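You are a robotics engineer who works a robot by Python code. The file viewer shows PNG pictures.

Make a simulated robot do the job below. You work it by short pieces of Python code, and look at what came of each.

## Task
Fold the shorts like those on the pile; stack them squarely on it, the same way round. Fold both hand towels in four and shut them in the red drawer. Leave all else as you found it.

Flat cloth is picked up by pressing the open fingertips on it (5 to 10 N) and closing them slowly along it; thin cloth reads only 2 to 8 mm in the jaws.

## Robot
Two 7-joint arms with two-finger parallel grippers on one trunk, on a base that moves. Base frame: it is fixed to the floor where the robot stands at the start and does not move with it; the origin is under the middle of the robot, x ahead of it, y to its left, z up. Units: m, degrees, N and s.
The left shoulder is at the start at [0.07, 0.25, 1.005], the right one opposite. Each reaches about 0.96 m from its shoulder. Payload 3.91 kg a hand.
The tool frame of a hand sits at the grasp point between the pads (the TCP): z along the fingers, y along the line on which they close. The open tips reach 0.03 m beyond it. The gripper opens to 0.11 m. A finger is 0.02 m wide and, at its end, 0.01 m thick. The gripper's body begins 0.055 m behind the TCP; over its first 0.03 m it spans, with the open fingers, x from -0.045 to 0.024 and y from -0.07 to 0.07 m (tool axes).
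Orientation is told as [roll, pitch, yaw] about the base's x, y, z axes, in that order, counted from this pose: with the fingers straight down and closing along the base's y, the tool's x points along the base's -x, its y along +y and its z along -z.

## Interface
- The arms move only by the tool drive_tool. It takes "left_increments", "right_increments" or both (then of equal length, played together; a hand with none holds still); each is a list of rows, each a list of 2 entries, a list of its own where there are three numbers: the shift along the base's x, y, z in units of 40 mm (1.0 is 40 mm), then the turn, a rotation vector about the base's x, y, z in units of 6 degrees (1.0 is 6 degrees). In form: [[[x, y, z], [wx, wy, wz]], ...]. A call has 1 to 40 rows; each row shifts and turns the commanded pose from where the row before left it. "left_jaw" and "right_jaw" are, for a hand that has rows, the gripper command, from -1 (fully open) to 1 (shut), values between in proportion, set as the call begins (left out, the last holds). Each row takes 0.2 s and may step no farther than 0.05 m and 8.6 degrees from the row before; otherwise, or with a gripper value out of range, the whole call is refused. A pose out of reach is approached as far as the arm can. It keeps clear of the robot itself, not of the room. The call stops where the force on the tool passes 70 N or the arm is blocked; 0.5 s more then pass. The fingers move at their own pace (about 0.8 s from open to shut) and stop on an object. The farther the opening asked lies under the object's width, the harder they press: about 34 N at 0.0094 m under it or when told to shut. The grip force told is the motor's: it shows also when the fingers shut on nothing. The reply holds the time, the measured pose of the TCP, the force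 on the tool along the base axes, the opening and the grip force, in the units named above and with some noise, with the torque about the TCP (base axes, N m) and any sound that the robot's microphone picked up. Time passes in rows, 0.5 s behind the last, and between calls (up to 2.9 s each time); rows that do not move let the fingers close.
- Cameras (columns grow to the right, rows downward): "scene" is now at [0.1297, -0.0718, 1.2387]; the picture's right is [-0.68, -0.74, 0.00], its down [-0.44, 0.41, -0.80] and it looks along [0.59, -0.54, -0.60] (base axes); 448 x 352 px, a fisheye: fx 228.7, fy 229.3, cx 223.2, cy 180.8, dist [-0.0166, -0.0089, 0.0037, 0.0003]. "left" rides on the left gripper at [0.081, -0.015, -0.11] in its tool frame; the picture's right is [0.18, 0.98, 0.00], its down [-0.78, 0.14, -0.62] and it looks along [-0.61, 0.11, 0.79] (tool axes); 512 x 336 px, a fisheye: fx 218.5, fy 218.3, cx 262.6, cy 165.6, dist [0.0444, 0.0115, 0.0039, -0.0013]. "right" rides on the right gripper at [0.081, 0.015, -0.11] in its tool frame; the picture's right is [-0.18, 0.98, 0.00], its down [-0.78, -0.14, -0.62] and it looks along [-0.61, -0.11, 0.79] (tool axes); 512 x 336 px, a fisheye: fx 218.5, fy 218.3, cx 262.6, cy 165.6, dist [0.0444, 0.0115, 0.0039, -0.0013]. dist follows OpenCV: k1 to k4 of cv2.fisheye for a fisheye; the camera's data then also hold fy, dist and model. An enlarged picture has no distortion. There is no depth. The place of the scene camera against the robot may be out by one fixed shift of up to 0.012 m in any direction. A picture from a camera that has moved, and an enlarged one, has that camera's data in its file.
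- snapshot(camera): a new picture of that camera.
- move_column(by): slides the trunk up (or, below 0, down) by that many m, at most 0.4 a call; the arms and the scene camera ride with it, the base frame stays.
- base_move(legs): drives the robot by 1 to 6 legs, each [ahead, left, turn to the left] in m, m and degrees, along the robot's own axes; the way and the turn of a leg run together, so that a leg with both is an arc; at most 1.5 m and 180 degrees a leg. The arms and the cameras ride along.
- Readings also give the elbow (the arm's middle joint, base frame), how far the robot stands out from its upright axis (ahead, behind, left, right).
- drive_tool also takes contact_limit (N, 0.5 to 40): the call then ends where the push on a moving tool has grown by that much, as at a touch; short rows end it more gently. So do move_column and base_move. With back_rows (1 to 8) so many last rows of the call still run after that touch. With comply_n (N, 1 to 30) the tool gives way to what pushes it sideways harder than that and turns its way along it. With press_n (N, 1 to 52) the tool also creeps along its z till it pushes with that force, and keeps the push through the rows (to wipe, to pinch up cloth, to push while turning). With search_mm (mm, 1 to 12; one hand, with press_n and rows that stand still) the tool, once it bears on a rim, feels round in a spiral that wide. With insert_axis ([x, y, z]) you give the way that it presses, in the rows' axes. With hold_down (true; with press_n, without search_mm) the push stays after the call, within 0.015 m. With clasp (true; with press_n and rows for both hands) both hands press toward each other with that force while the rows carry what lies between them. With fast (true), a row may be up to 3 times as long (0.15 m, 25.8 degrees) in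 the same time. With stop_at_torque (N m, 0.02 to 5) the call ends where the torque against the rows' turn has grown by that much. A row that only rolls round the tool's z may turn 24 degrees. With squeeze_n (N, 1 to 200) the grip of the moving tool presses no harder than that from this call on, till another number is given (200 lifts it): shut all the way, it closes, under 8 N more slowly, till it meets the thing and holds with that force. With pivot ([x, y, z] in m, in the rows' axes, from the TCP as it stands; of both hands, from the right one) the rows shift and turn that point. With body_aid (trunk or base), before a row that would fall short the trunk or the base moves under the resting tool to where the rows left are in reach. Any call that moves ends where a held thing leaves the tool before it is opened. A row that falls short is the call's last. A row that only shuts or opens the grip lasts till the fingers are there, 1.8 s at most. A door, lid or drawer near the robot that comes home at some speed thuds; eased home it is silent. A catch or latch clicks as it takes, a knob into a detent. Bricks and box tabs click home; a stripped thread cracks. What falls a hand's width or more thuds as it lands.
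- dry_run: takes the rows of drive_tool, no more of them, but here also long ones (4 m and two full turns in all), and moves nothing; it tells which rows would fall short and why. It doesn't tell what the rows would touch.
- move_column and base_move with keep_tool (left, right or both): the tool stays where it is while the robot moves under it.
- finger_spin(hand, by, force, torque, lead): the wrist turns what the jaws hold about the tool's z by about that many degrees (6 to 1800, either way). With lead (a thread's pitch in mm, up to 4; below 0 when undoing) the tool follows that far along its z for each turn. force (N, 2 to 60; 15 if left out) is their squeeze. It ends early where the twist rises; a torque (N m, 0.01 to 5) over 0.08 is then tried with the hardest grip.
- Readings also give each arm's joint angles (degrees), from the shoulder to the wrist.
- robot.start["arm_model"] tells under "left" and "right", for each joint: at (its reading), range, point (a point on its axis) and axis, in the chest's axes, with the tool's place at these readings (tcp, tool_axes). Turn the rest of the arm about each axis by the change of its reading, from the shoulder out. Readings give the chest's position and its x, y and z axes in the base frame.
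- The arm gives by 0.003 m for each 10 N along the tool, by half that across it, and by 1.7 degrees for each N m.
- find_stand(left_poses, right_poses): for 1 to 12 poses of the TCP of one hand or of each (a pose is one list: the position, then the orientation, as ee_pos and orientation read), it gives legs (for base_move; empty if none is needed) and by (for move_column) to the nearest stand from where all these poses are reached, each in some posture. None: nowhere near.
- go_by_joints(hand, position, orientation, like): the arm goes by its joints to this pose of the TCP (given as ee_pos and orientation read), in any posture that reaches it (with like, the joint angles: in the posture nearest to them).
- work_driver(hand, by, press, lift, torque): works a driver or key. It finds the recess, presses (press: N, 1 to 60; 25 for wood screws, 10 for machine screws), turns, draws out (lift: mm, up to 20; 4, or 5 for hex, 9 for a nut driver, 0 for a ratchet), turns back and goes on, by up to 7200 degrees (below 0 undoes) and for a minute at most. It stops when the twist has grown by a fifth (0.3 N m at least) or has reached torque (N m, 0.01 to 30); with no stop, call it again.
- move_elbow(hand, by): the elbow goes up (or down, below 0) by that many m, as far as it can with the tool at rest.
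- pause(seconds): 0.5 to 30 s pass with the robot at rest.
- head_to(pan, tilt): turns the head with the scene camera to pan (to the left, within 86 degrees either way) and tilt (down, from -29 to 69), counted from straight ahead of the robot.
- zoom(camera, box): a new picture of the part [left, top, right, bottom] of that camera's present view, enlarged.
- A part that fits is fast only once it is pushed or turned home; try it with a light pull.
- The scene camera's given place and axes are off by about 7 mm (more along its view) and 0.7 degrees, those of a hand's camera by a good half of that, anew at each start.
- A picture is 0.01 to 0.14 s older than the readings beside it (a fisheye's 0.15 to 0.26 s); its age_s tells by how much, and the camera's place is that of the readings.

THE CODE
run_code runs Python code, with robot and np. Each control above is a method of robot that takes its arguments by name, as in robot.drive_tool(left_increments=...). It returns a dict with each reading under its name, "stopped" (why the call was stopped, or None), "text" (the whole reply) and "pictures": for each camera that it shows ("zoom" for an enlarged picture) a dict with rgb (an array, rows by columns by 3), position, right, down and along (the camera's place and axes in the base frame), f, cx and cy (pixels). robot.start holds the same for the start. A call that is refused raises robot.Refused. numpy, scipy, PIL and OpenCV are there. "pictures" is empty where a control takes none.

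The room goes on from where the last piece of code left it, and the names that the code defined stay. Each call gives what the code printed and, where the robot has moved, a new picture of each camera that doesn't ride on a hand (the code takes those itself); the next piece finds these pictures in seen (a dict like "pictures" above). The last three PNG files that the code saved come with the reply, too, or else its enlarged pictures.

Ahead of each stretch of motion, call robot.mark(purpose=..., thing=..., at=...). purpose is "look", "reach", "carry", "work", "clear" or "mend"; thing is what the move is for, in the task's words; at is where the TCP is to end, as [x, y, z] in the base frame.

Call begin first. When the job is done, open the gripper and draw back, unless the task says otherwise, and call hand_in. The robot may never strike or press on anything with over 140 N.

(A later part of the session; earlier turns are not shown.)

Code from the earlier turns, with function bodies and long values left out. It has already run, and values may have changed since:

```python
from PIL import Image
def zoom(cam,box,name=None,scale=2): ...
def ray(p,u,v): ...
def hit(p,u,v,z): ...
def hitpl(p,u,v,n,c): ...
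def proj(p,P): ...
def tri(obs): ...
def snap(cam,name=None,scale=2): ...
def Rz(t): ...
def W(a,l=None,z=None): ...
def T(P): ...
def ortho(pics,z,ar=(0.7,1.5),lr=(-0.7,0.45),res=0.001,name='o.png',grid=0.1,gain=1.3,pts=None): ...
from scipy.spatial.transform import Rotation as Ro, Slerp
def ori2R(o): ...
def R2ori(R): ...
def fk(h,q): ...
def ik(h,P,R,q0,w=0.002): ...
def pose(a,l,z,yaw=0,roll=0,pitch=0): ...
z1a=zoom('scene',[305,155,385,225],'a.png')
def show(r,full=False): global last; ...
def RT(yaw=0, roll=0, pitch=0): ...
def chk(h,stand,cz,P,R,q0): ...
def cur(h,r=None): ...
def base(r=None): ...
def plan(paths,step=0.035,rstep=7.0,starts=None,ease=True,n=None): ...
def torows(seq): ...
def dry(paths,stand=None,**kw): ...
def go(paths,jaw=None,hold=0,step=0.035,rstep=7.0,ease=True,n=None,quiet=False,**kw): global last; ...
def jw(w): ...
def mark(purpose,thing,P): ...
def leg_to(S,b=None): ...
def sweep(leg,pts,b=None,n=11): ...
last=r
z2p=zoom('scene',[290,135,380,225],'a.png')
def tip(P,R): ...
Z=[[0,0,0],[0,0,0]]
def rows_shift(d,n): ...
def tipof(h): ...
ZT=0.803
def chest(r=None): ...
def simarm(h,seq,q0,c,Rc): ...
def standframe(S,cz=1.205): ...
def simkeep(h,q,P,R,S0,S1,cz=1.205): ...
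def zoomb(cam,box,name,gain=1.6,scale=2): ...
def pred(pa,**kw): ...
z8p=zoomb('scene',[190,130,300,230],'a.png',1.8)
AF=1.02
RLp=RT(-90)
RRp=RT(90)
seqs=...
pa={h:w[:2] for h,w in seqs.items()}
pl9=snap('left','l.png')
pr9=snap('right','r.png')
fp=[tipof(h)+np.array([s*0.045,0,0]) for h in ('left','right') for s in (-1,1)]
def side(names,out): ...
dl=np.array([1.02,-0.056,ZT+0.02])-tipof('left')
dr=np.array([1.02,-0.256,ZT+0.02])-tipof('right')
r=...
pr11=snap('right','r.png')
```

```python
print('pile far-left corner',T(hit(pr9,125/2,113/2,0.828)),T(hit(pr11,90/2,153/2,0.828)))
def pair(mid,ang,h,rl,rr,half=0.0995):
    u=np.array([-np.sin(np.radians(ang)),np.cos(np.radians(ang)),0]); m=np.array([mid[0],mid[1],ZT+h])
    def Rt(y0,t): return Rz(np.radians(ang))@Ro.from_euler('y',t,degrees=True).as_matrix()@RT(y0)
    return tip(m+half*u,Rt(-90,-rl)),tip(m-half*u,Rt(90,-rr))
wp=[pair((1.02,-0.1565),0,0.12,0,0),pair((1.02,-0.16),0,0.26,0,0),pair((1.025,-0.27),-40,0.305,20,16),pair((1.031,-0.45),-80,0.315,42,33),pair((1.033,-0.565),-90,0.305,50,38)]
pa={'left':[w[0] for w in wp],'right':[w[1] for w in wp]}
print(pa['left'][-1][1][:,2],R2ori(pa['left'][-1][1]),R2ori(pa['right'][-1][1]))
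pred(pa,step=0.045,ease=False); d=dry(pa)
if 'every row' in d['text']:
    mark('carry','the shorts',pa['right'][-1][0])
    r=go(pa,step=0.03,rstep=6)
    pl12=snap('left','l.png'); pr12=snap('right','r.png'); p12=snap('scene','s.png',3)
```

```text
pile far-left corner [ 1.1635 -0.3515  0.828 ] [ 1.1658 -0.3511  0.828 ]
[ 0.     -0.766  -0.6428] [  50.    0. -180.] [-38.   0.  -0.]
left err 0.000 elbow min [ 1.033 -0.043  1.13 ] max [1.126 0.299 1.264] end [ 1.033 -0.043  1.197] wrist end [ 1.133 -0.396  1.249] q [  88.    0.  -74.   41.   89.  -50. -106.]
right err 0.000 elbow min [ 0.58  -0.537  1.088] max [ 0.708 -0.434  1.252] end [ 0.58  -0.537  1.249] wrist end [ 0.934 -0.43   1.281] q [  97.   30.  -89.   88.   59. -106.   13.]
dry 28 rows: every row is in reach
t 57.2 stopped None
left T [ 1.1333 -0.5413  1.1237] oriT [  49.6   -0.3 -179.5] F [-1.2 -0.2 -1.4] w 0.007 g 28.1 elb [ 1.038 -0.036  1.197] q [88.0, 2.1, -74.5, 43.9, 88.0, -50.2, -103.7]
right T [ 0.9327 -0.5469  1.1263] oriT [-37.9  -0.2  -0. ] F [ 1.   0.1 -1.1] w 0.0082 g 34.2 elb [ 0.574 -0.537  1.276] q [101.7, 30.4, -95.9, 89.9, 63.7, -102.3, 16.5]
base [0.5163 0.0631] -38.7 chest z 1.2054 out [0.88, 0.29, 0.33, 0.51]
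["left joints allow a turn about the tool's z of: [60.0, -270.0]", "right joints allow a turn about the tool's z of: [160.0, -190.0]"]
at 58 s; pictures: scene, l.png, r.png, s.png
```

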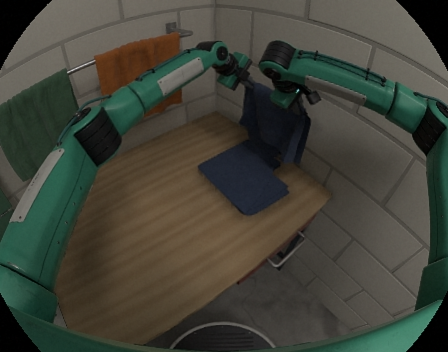

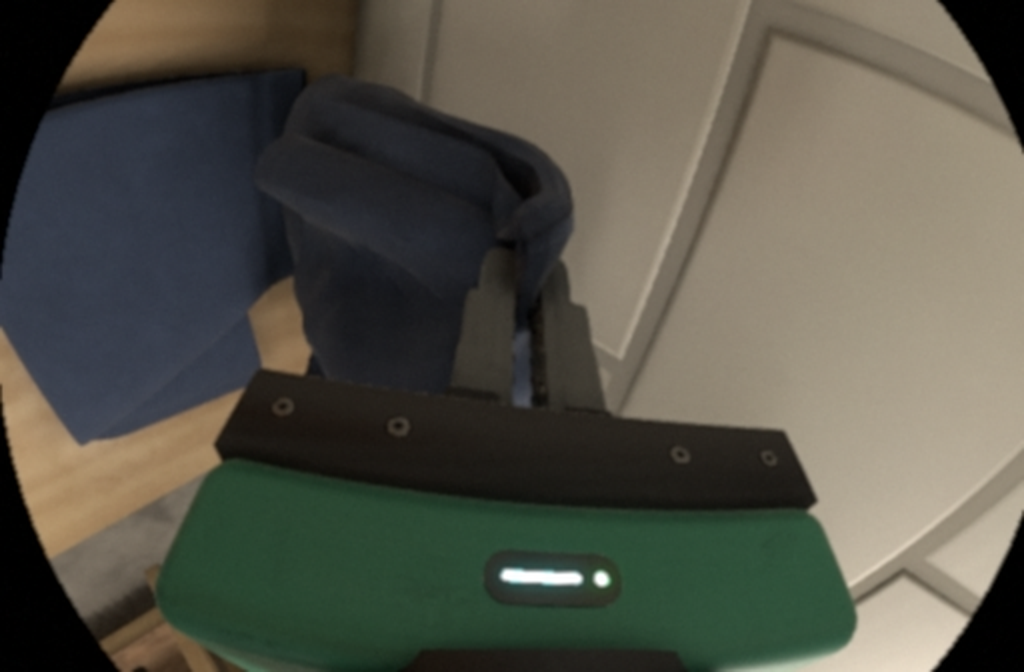

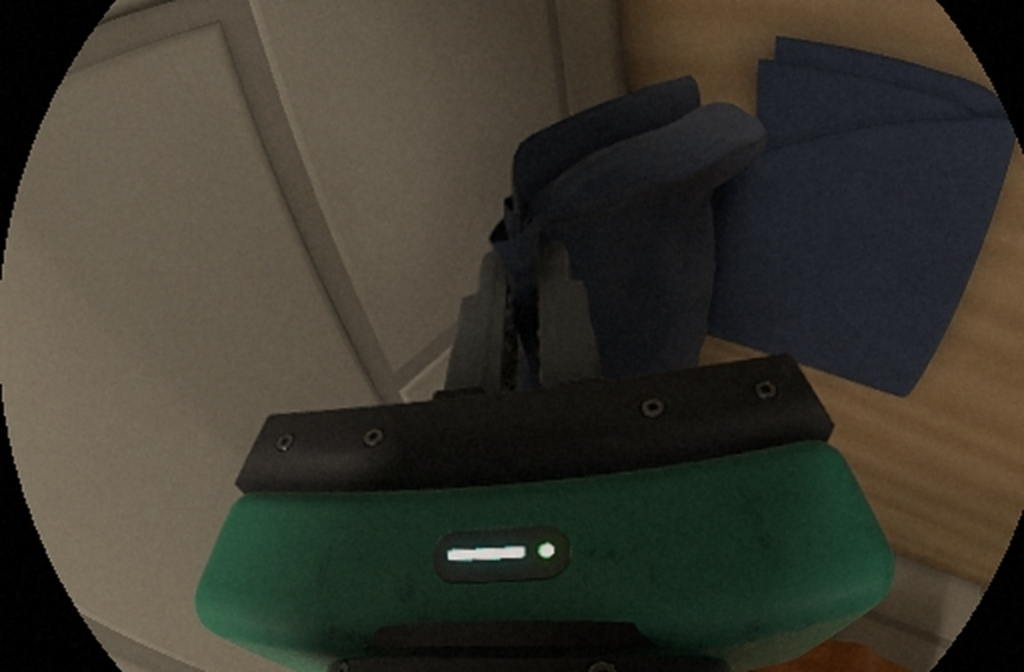

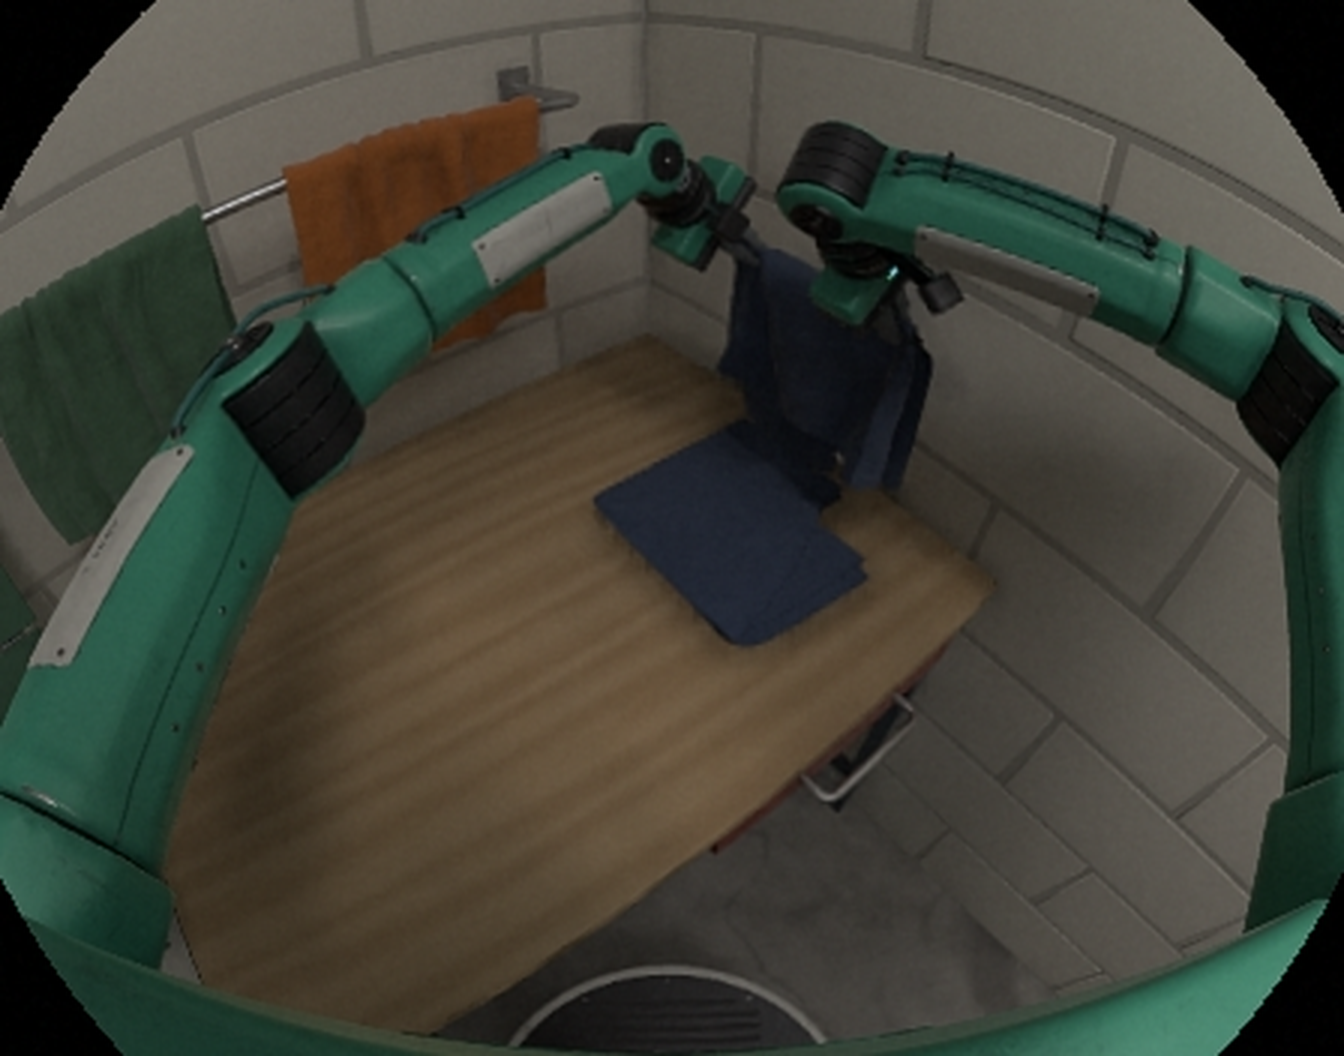

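```python
za=zoomb('scene',[215,70,325,190],'a.png',2.8)
zb=zoomb('left',[90,10,310,200],'b.png',2.2)
zc=zoomb('right',[230,0,420,190],'c.png',3.0)
```

```text
at 62 s; pictures: a.png, b.png, c.png
```

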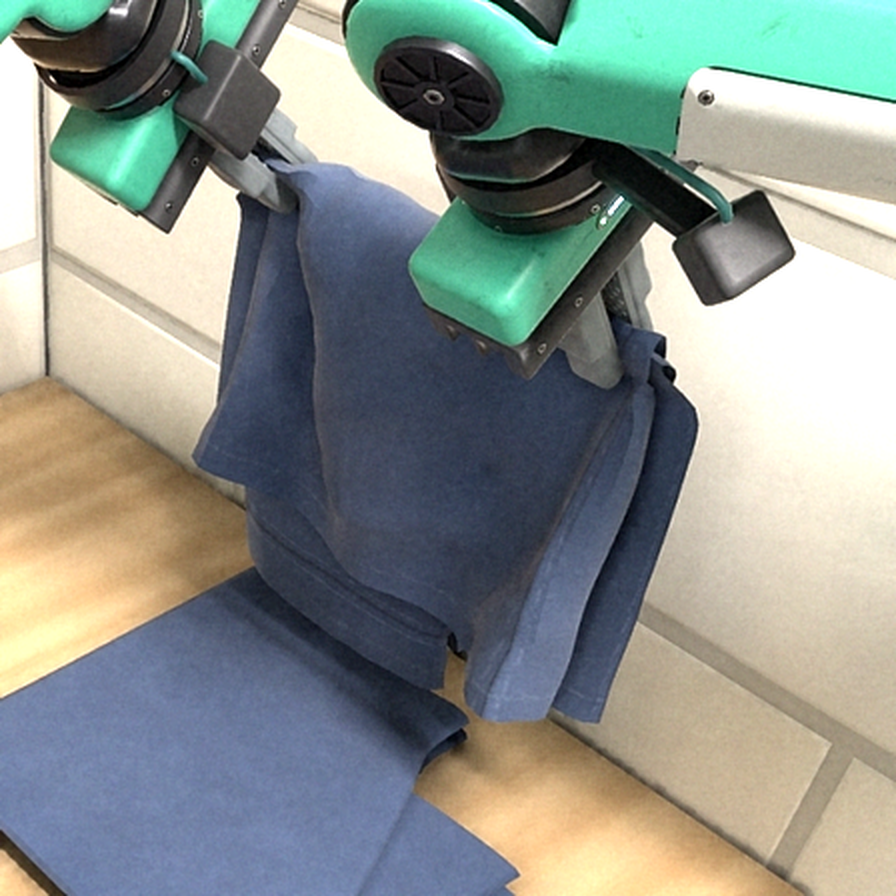

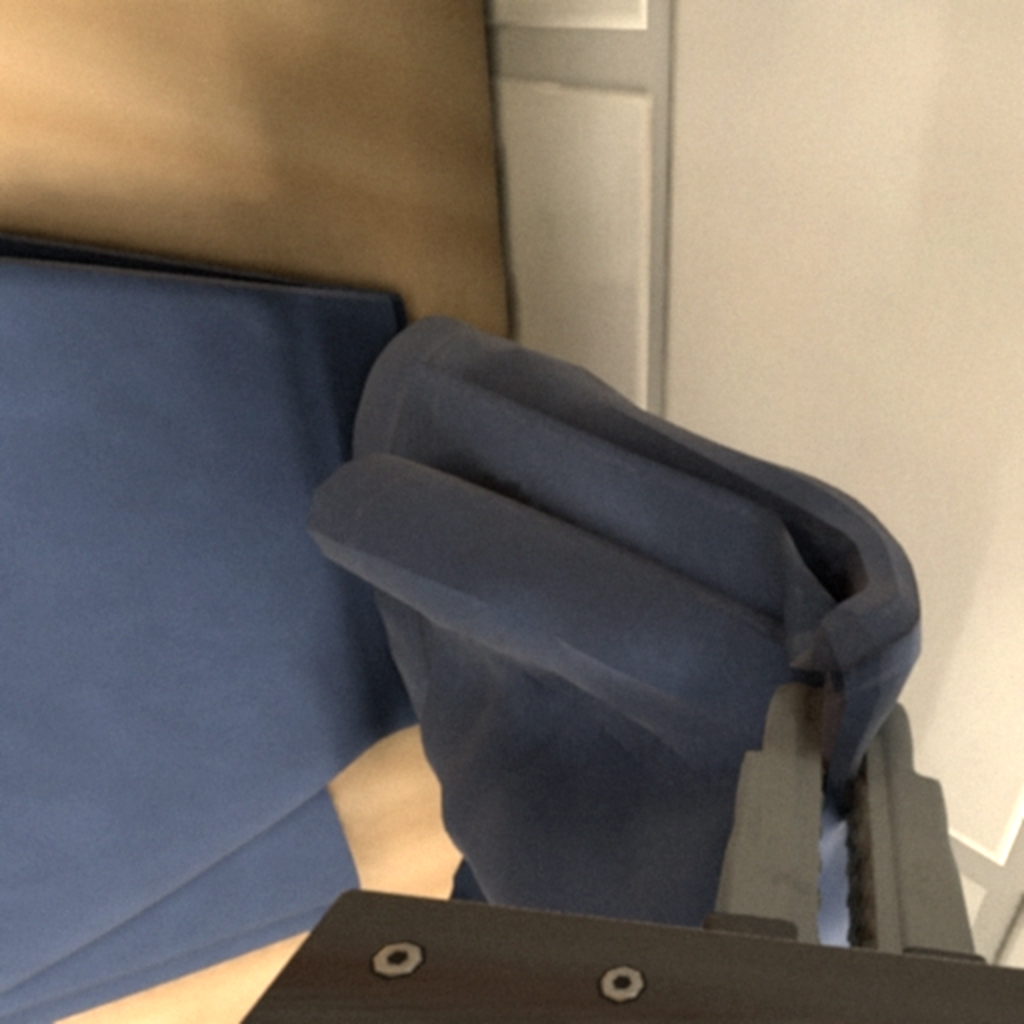

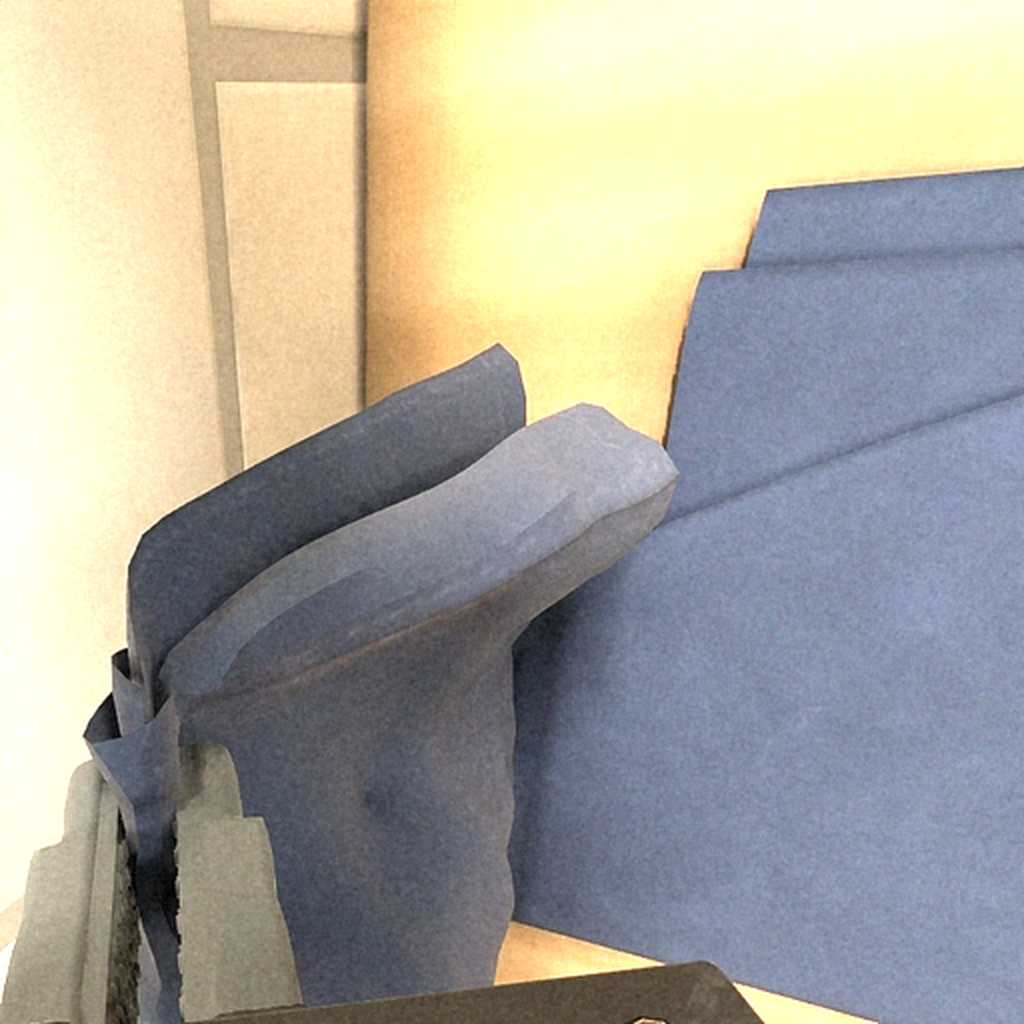

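```python
am=1.028
wp=[pair((am,-0.577),-90,0.275,50,38),pair((am,-0.517),-90,0.198,50,39),pair((am,-0.45),-90,0.125,50,41),pair((am,-0.388),-90,0.056,50,43)]
pa={'left':[w[0] for w in wp],'right':[w[1] for w in wp]}
pred(pa,step=0.045,ease=False); d=dry(pa)
if 'every row' in d['text']:
    mark('carry','the shorts',pa['right'][-1][0])
    r=go(pa,step=0.022,rstep=6)
    pl13=snap('left','l.png'); pr13=snap('right','r.png'); p13=snap('scene'); za=zoomb('scene',[180,120,310,240],'a.png',2.2)
```

```text
left err 0.000 elbow min [ 1.028 -0.052  1.061] max [1.098 0.145 1.195] end [1.098 0.145 1.061] wrist end [ 1.128 -0.219  1.   ] q [ 66.  29. -83.  78.  73. -32. -93.]
right err 0.000 elbow min [ 0.573 -0.543  1.137] max [ 0.673 -0.479  1.274] end [ 0.673 -0.479  1.137] wrist end [ 0.929 -0.238  1.02 ] q [  81.   14. -107.   96.   50. -104.   47.]
dry 11 rows: every row is in reach
t 69.4 stopped None
left T [ 1.1273 -0.3629  0.8784] oriT [ 50.3   0.3 179.8] F [-0.1 -0.1 -0.1] w 0.007 g 28.0 elb [1.097 0.15  1.065] q [66.8, 29.3, -83.6, 79.4, 72.2, -30.8, -92.3]
right T [ 0.9288 -0.3673  0.8814] oriT [-42.6  -0.2   0. ] F [ 0.4 -0.7 -0.2] w 0.0082 g 34.0 elb [ 0.67  -0.479  1.142] q [81.7, 14.2, -107.2, 96.6, 50.5, -103.9, 48.1]
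base [0.5163 0.0631] -38.7 chest z 1.2044 out [0.77, 0.29, 0.51, 0.4]
["left joints allow a turn about the tool's z of: [80.0, -310.0]", "right joints allow a turn about the tool's z of: [130.0, -230.0]"]
at 70 s; pictures: scene, l.png, r.png, a.png
```

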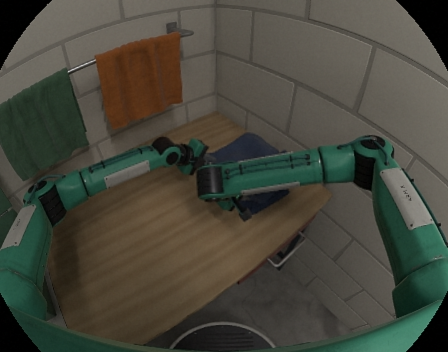

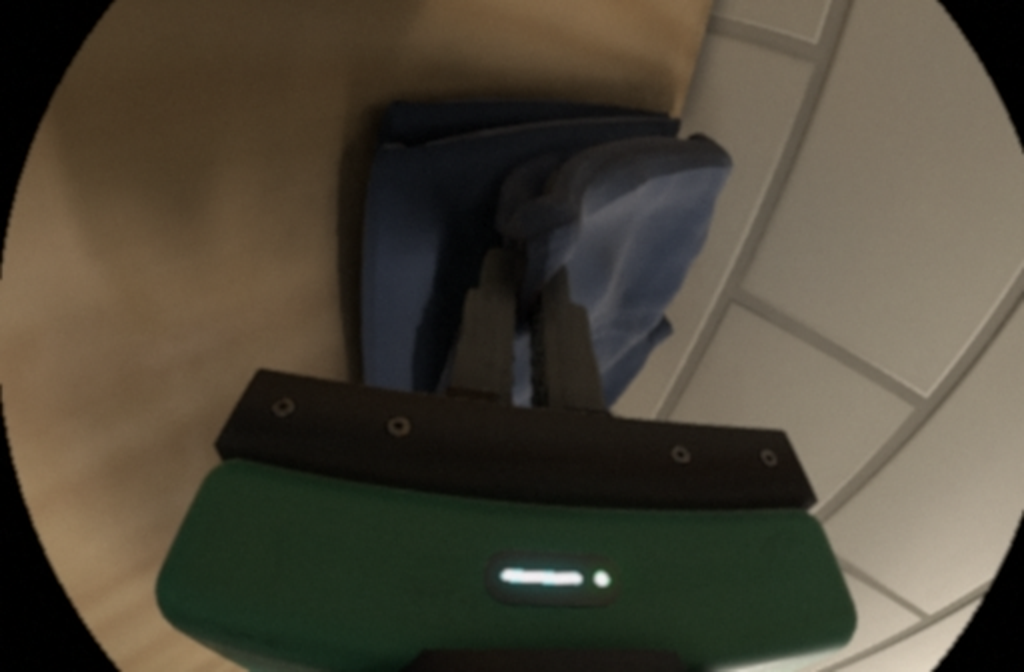

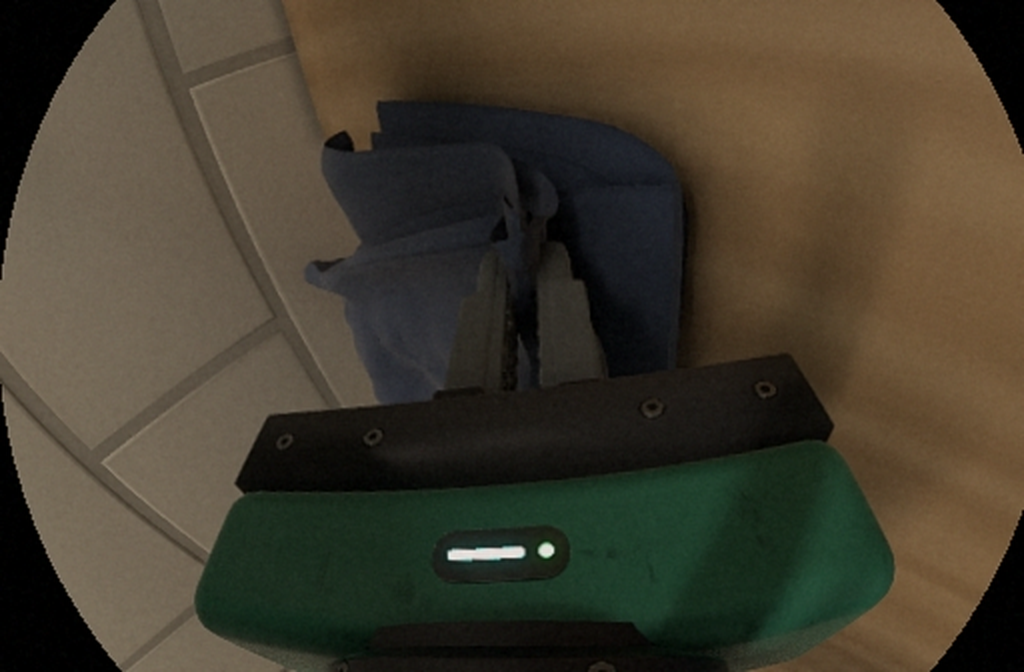

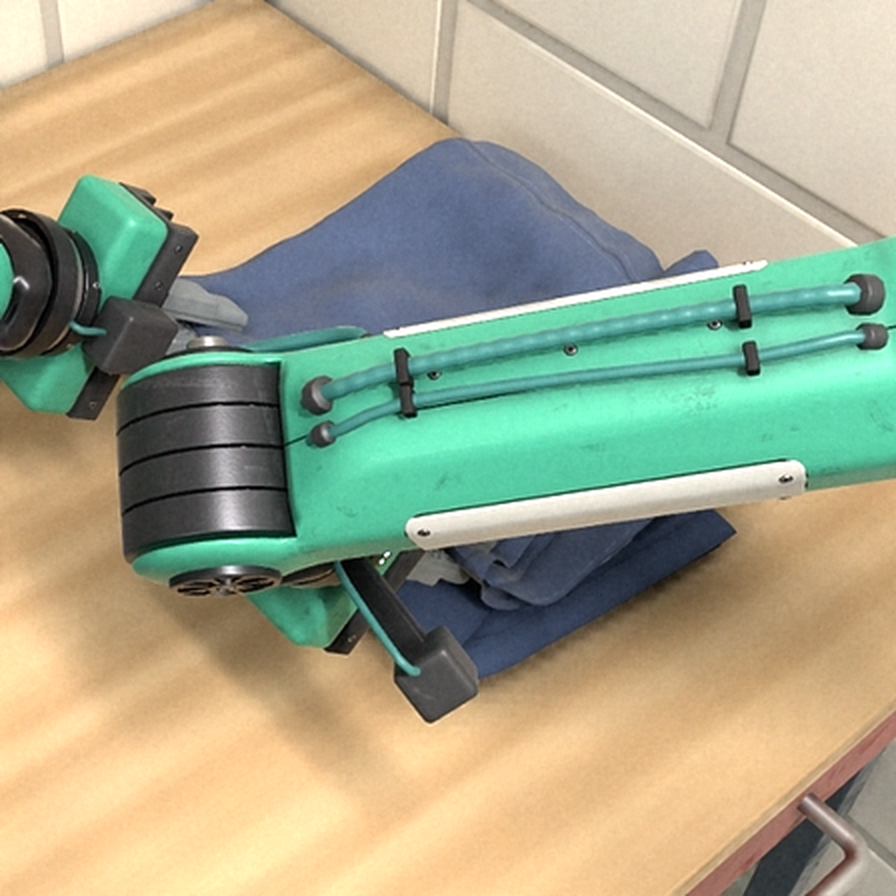

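```python
zb=zoomb('left',[170,20,390,210],'b.png',2.4)
zc=zoomb('right',[140,20,360,210],'c.png',3.0)
print('pile corner L',T(hit(pl13,380/2,148/2,0.828)),'R',T(hit(pr13,678/2,183/2,0.828)))
print('pile waist far',T(hit(pl13,680/2,120/2,0.828)))
for z in (0.835,0.85): print(z,'my waist far',T(hit(pl13,697/2,135/2,z)),'my hem',T(hit(pr13,345/2,150/2,z)),'pile hem',T(hit(pr13,378/2,101/2,0.82)))
```

```text
pile corner L [ 1.1694 -0.344   0.828 ] R [ 0.8986 -0.3416  0.828 ]
pile waist far [ 1.1731 -0.5915  0.828 ]
0.835 my waist far [ 1.1633 -0.6214  0.835 ] my hem [ 0.8909 -0.5646  0.835 ] pile hem [ 0.8653 -0.5282  0.82  ]
0.85 my waist far [ 1.1696 -0.5705  0.85  ] my hem [ 0.8853 -0.5285  0.85  ] pile hem [ 0.8653 -0.5282  0.82  ]
at 74 s; pictures: b.png, c.png
```

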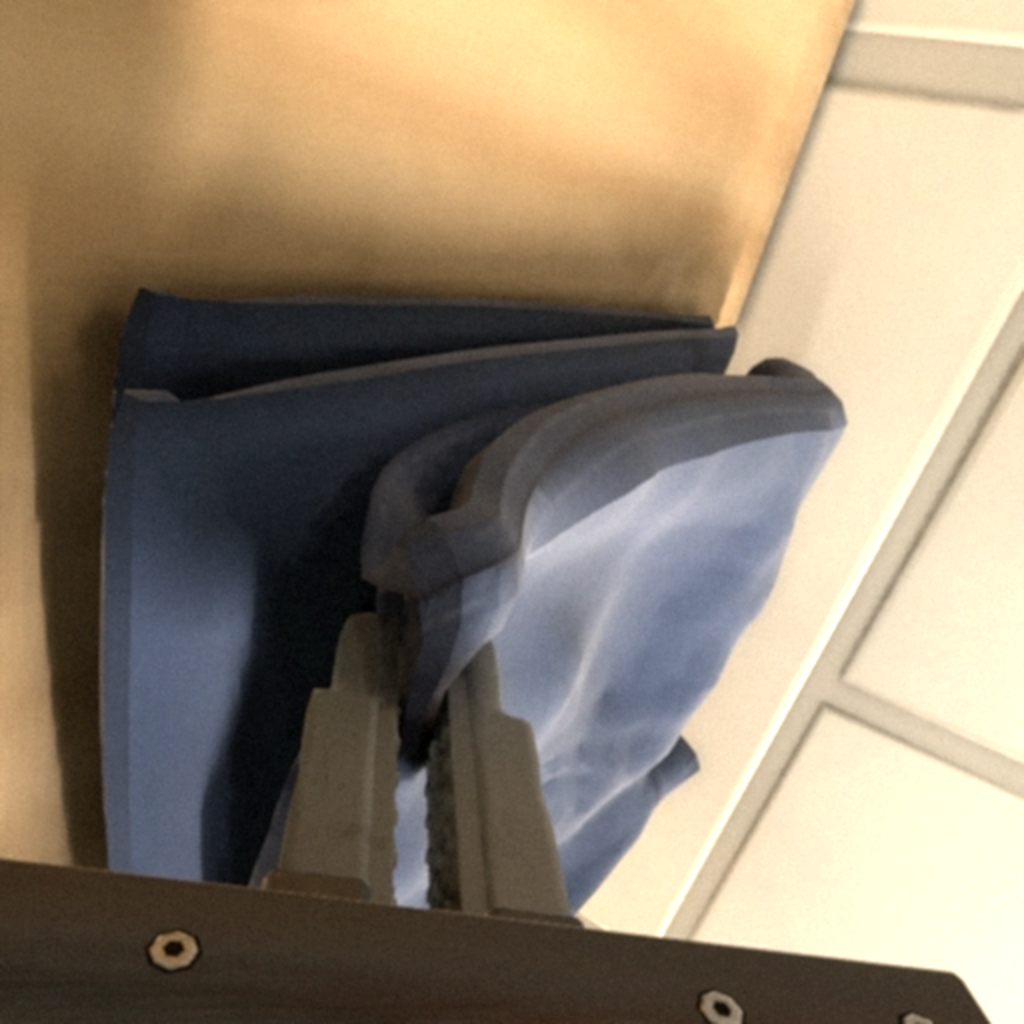

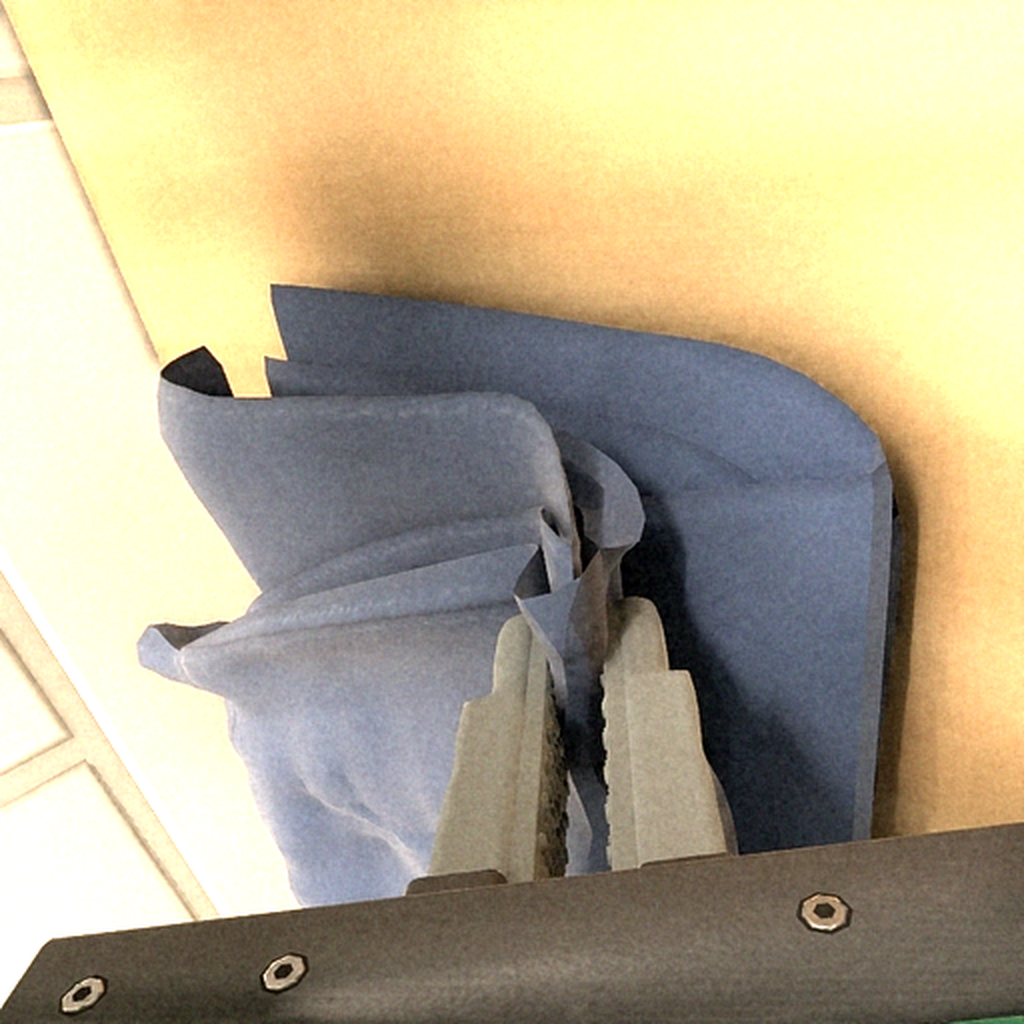

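```python
am=1.024
wp=[pair((am,-0.368),-90,0.049,52,45)]
pa={'left':[w[0] for w in wp],'right':[w[1] for w in wp]}
mark('carry','the shorts',pa['right'][-1][0])
r=go(pa,step=0.008,rstep=3)
pl13=snap('left'); pr13=snap('right'); p13=snap('scene'); za=zoomb('scene',[180,120,310,240],'a.png',2.2)
zb=zoomb('left',[200,20,400,200],'b.png',2.4)
zc=zoomb('right',[130,20,330,200],'c.png',3.0)
```

```text
t 75.3 stopped None
left T [ 1.1239 -0.3441  0.8709] oriT [ 52.    0.1 179.9] F [ 0.1 -0.1  0. ] w 0.007 g 28.0 elb [1.098 0.172 1.059] q [64.9, 32.0, -83.3, 82.6, 70.2, -28.5, -91.0]
right T [ 0.9252 -0.347   0.873 ] oriT [-45.2  -0.1  -0.2] F [ 0.7 -0.9  0.3] w 0.0082 g 34.3 elb [ 0.69  -0.462  1.152] q [83.4, 10.4, -112.0, 96.6, 52.5, -104.3, 53.2]
base [0.5163 0.0631] -38.7 chest z 1.2046 out [0.75, 0.29, 0.52, 0.37]
["left joints allow a turn about the tool's z of: [280.0, -310.0]", "right joints allow a turn about the tool's z of: [130.0, -230.0]"]
at 75 s; pictures: scene, a.png, b.png, c.png
```

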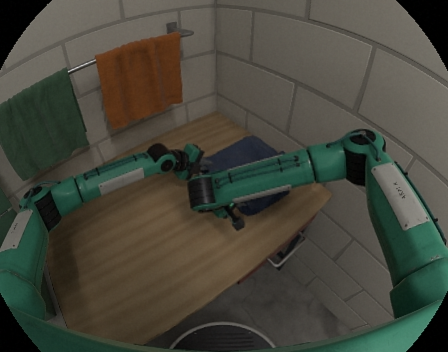

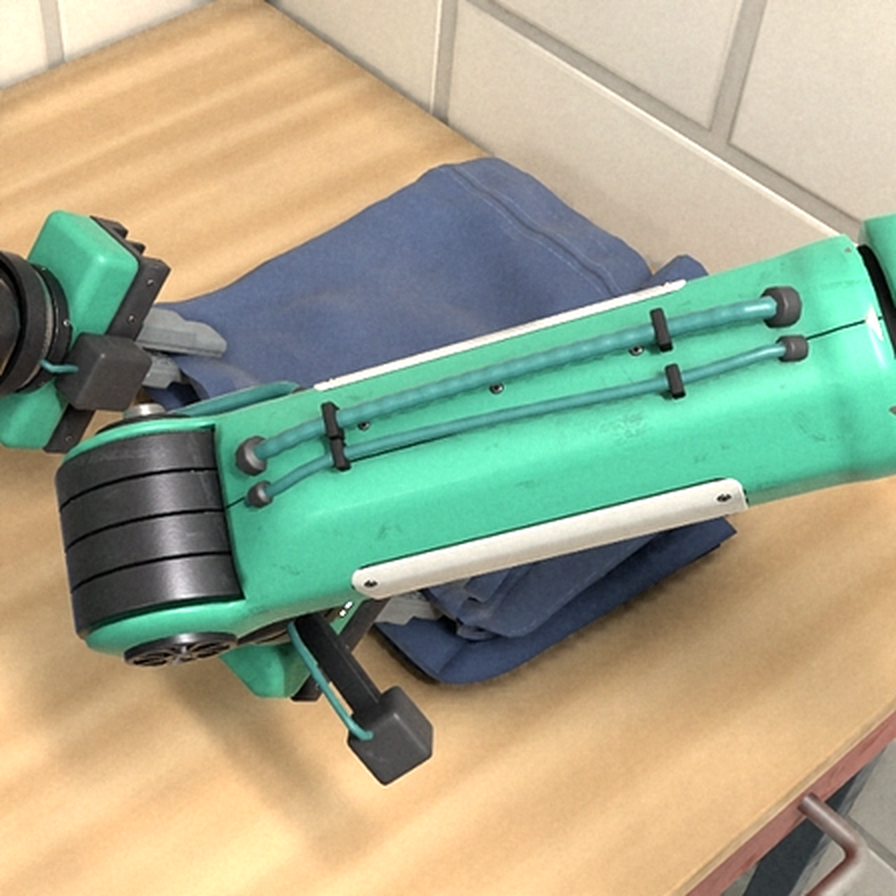

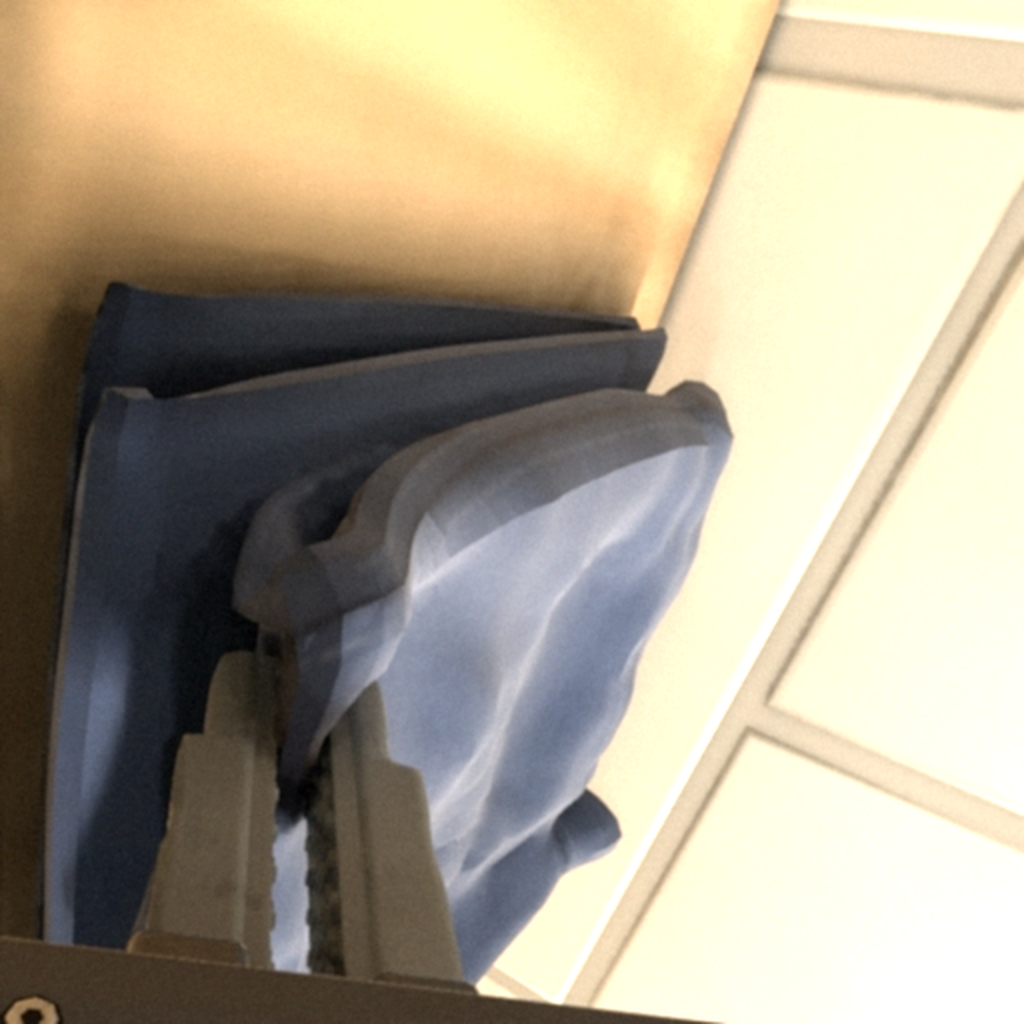

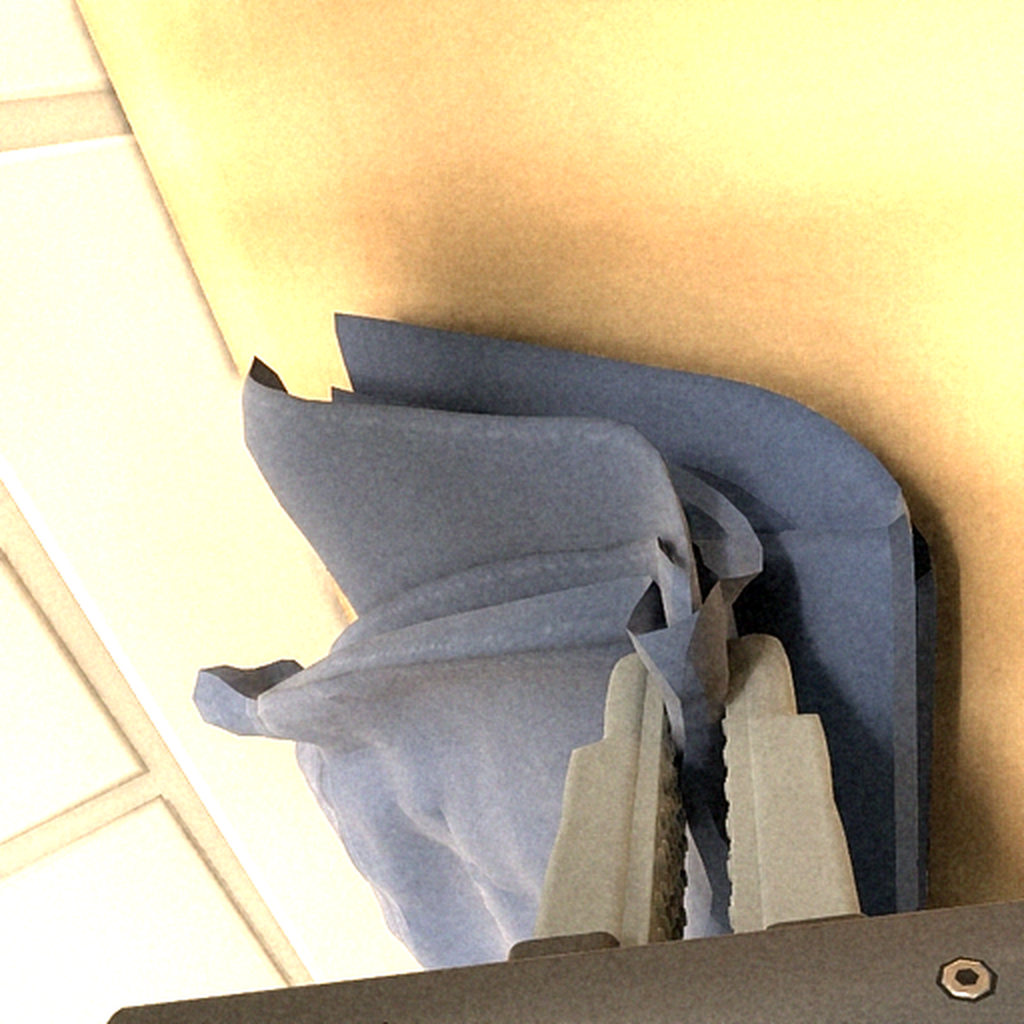

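```python
X,e=tri([(za,492/2,157/2),(zb,690/2,382/2)]);print('waist far',T(X),e)
X,e=tri([(za,438/2,167/2),(zb,732/2,434/2)]);print('hump',T(X),e)
X,e=tri([(za,675/2,256/2),(zc,195/2,690/2)]);print('curl',T(X),e)
X,e=tri([(zb,620/2,835/2),(zc,200/2,700/2)]);print('curl2',T(X),e)
X,e=tri([(za,736/2,533/2),(zc,336/2,315/2)]);print('pile hem',T(X),e)
print('pile waist far',T(hit(zb,665/2,329/2,0.826)), T(hit(z8p,462/2,127/2,0.826)), 'pile fold far',T(hit(z8p,68/2,336/2,0.826)),T(hit(zb,105/2,390/2,0.826)))
for z in (0.83,0.84,0.85): print(z,'hem tip',T(hit(zc,254/2,357/2,z)),'hem hump',T(hit(zc,243/2,405/2,z)))
```

```text
waist far [ 1.1594 -0.6154  0.8354] [0.0006, 0.0006]
hump [ 1.1534 -0.5588  0.8638] [0.0043, 0.0043]
curl [ 0.9665 -0.5683  0.8985] [0.0112, 0.0112]
curl2 [ 0.9771 -0.6175  0.8871] [0.0017, 0.0017]
pile hem [ 0.8614 -0.4998  0.8322] [0.002, 0.002]
pile waist far [ 1.1744 -0.5927  0.826 ] [ 1.1639 -0.5887  0.826 ] pile fold far [ 1.1637 -0.3335  0.826 ] [ 1.17   -0.3437  0.826 ]
0.83 hem tip [ 0.8736 -0.5758  0.83  ] hem hump [ 0.8886 -0.6057  0.83  ]
0.84 hem tip [ 0.8709 -0.5469  0.84  ] hem hump [ 0.8846 -0.5741  0.84  ]
0.85 hem tip [ 0.8682 -0.518   0.85  ] hem hump [ 0.8805 -0.5425  0.85  ]
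at 75 s; pictures: none, as the robot has not moved
```

```python
wp=[pair((1.025,-0.354),-90,0.047,54,46)]
pa={'left':[w[0] for w in wp],'right':[w[1] for w in wp]}
r=go(pa,step=0.008,rstep=3,quiet=True)
zc=zoomb('right',[130,20,330,200],'c.png',3.0)
wp=[pair((1.025,-0.335),-90,0.055,54,46),pair((1.025,-0.295),-90,0.075,52,44),pair((1.025,-0.22),-90,0.13,40,30)]
pa={'left':[w[0] for w in wp],'right':[w[1] for w in wp]}
mark('clear','the shorts',pa['right'][-1][0])
pl=plan(pa,step=0.025)
r=show(robot.drive_tool(left_increments=[Z]*2+torows(pl['left']),right_increments=[Z]*2+torows(pl['right']),left_jaw=jw(0.034),right_jaw=jw(0.034)))
pl14=snap('left','l.png'); pr14=snap('right','r.png'); p14=snap('scene'); za=zoomb('scene',[180,120,310,240],'a.png',2.2)
```

```text
t 79.7 stopped None
left T [ 1.1237 -0.203   0.9554] oriT [ 39.8  -0.1 180. ] F [0.1 0.1 0.3] w 0.0339 g 0.1 elb [1.114 0.29  1.129] q [73.2, 51.0, -83.1, 105.0, 76.2, -47.0, -86.9]
right T [ 0.9247 -0.2048  0.959 ] oriT [-30.1   0.2   0.2] F [-0.1 -0.   0.1] w 0.0343 g 0.1 elb [ 0.737 -0.413  1.226] q [93.9, 0.9, -105.5, 102.4, 76.7, -101.0, 62.7]
base [0.5162 0.0632] -38.7 chest z 1.204 out [0.67, 0.29, 0.63, 0.31]
["left joints allow a turn about the tool's z of: [80.0, -310.0]", "right joints allow a turn about the tool's z of: [110.0, -230.0]"]
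at 80 s; pictures: scene, l.png, r.png, a.png
```

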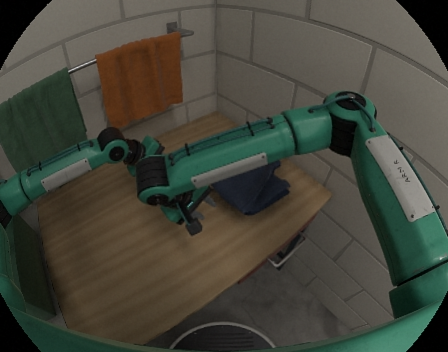

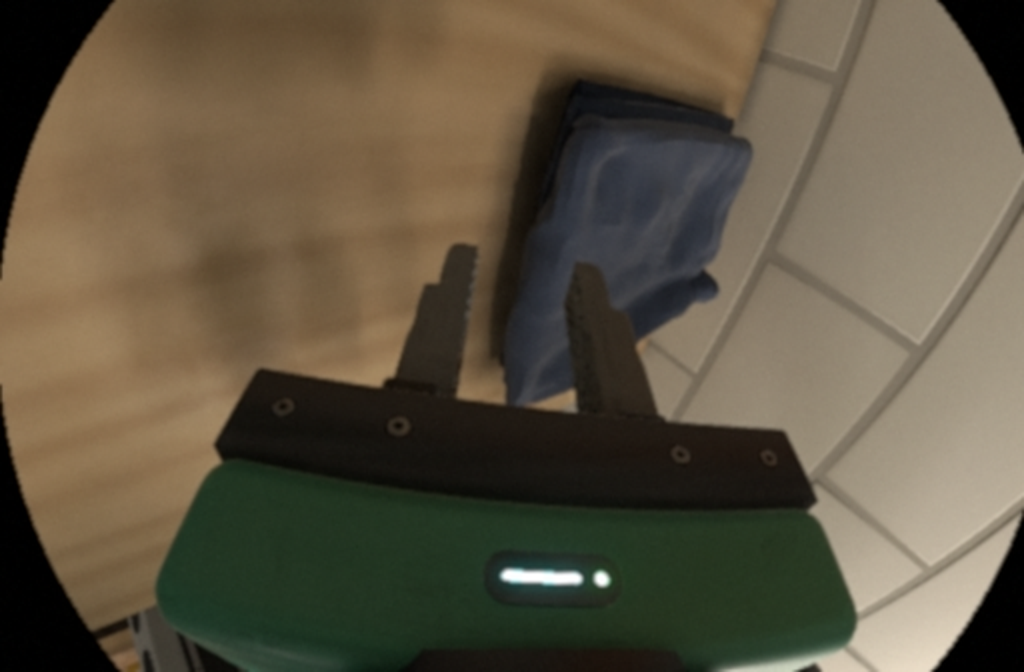

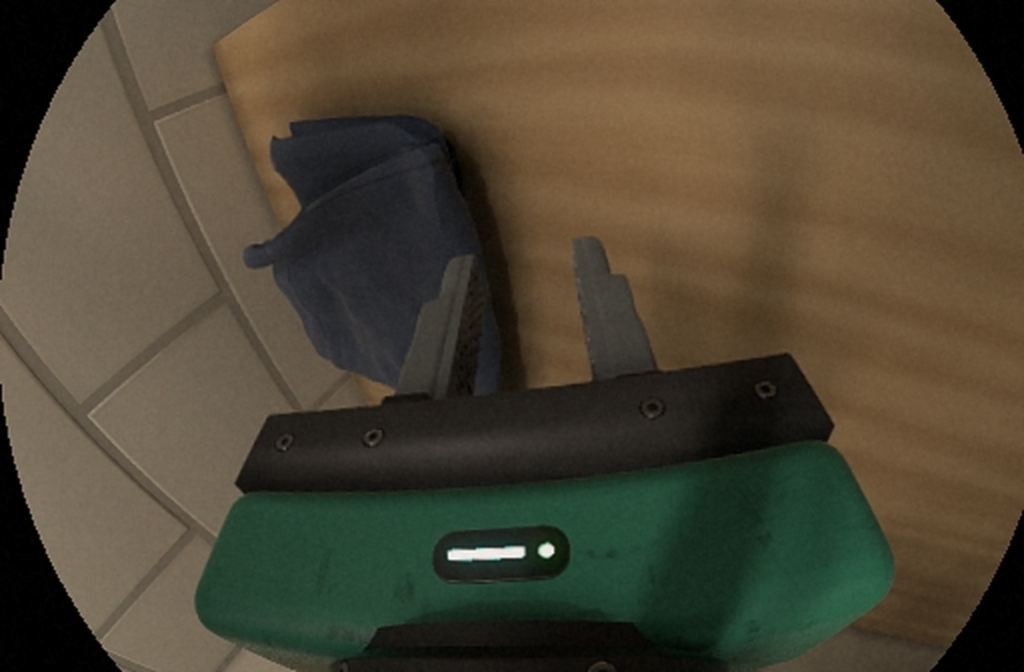

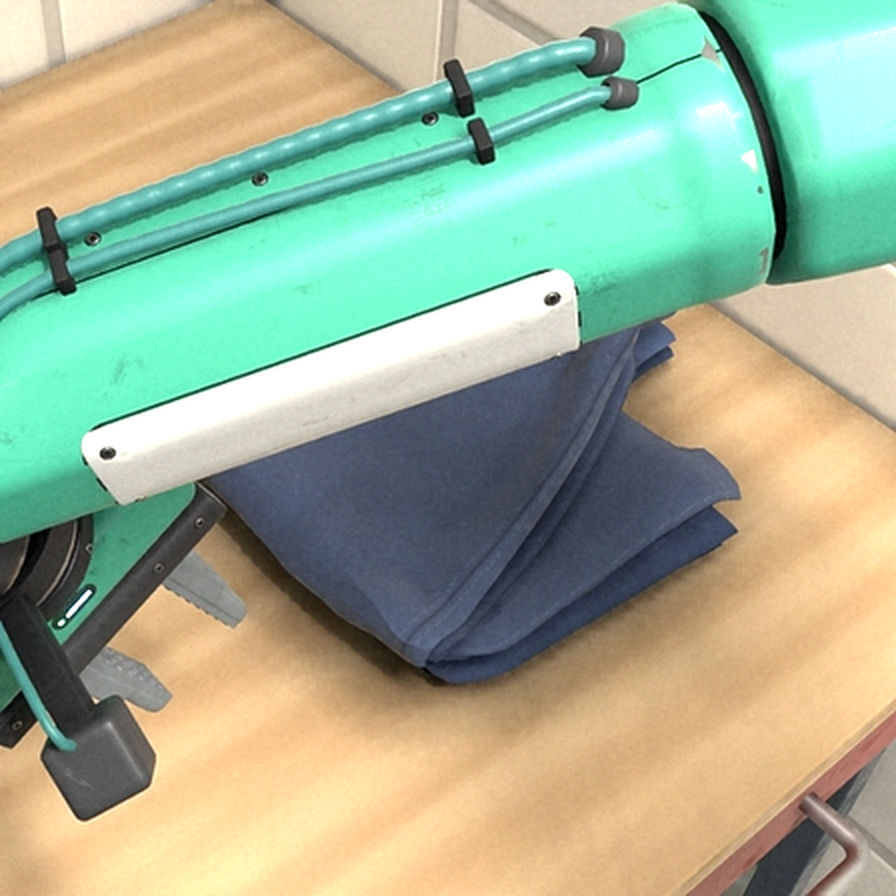

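```python
print(last['time'],base(),cur('left')[0],cur('right')[0])
zb=zoomb('left',[230,25,390,215],'b.png',2.2)
zc=zoomb('right',[105,35,275,205],'c.png',2.8)
pile_pts=[(1.168,-0.338),(1.170,-0.592),(0.983,-0.592),(0.867,-0.517),(0.897,-0.336)]
ortho([zb],0.85,name='o1.png',ar=(0.8,1.25),lr=(-0.68,-0.26),res=0.0008,gain=2.0,grid=0.05,pts=pile_pts)
ortho([zc],0.85,name='o2.png',ar=(0.8,1.25),lr=(-0.68,-0.26),res=0.0008,gain=2.6,grid=0.05,pts=pile_pts)
side(['o1.png','o2.png'],'o.png')
for n in ('b.png','c.png','o.png'): Image.open(n).save(n)
```

```text
79.7 [  0.5162   0.0632 -38.7   ] [ 1.1237 -0.203   0.9554] [ 0.9247 -0.2048  0.959 ]
at 80 s; pictures: b.png, c.png, o.png
```

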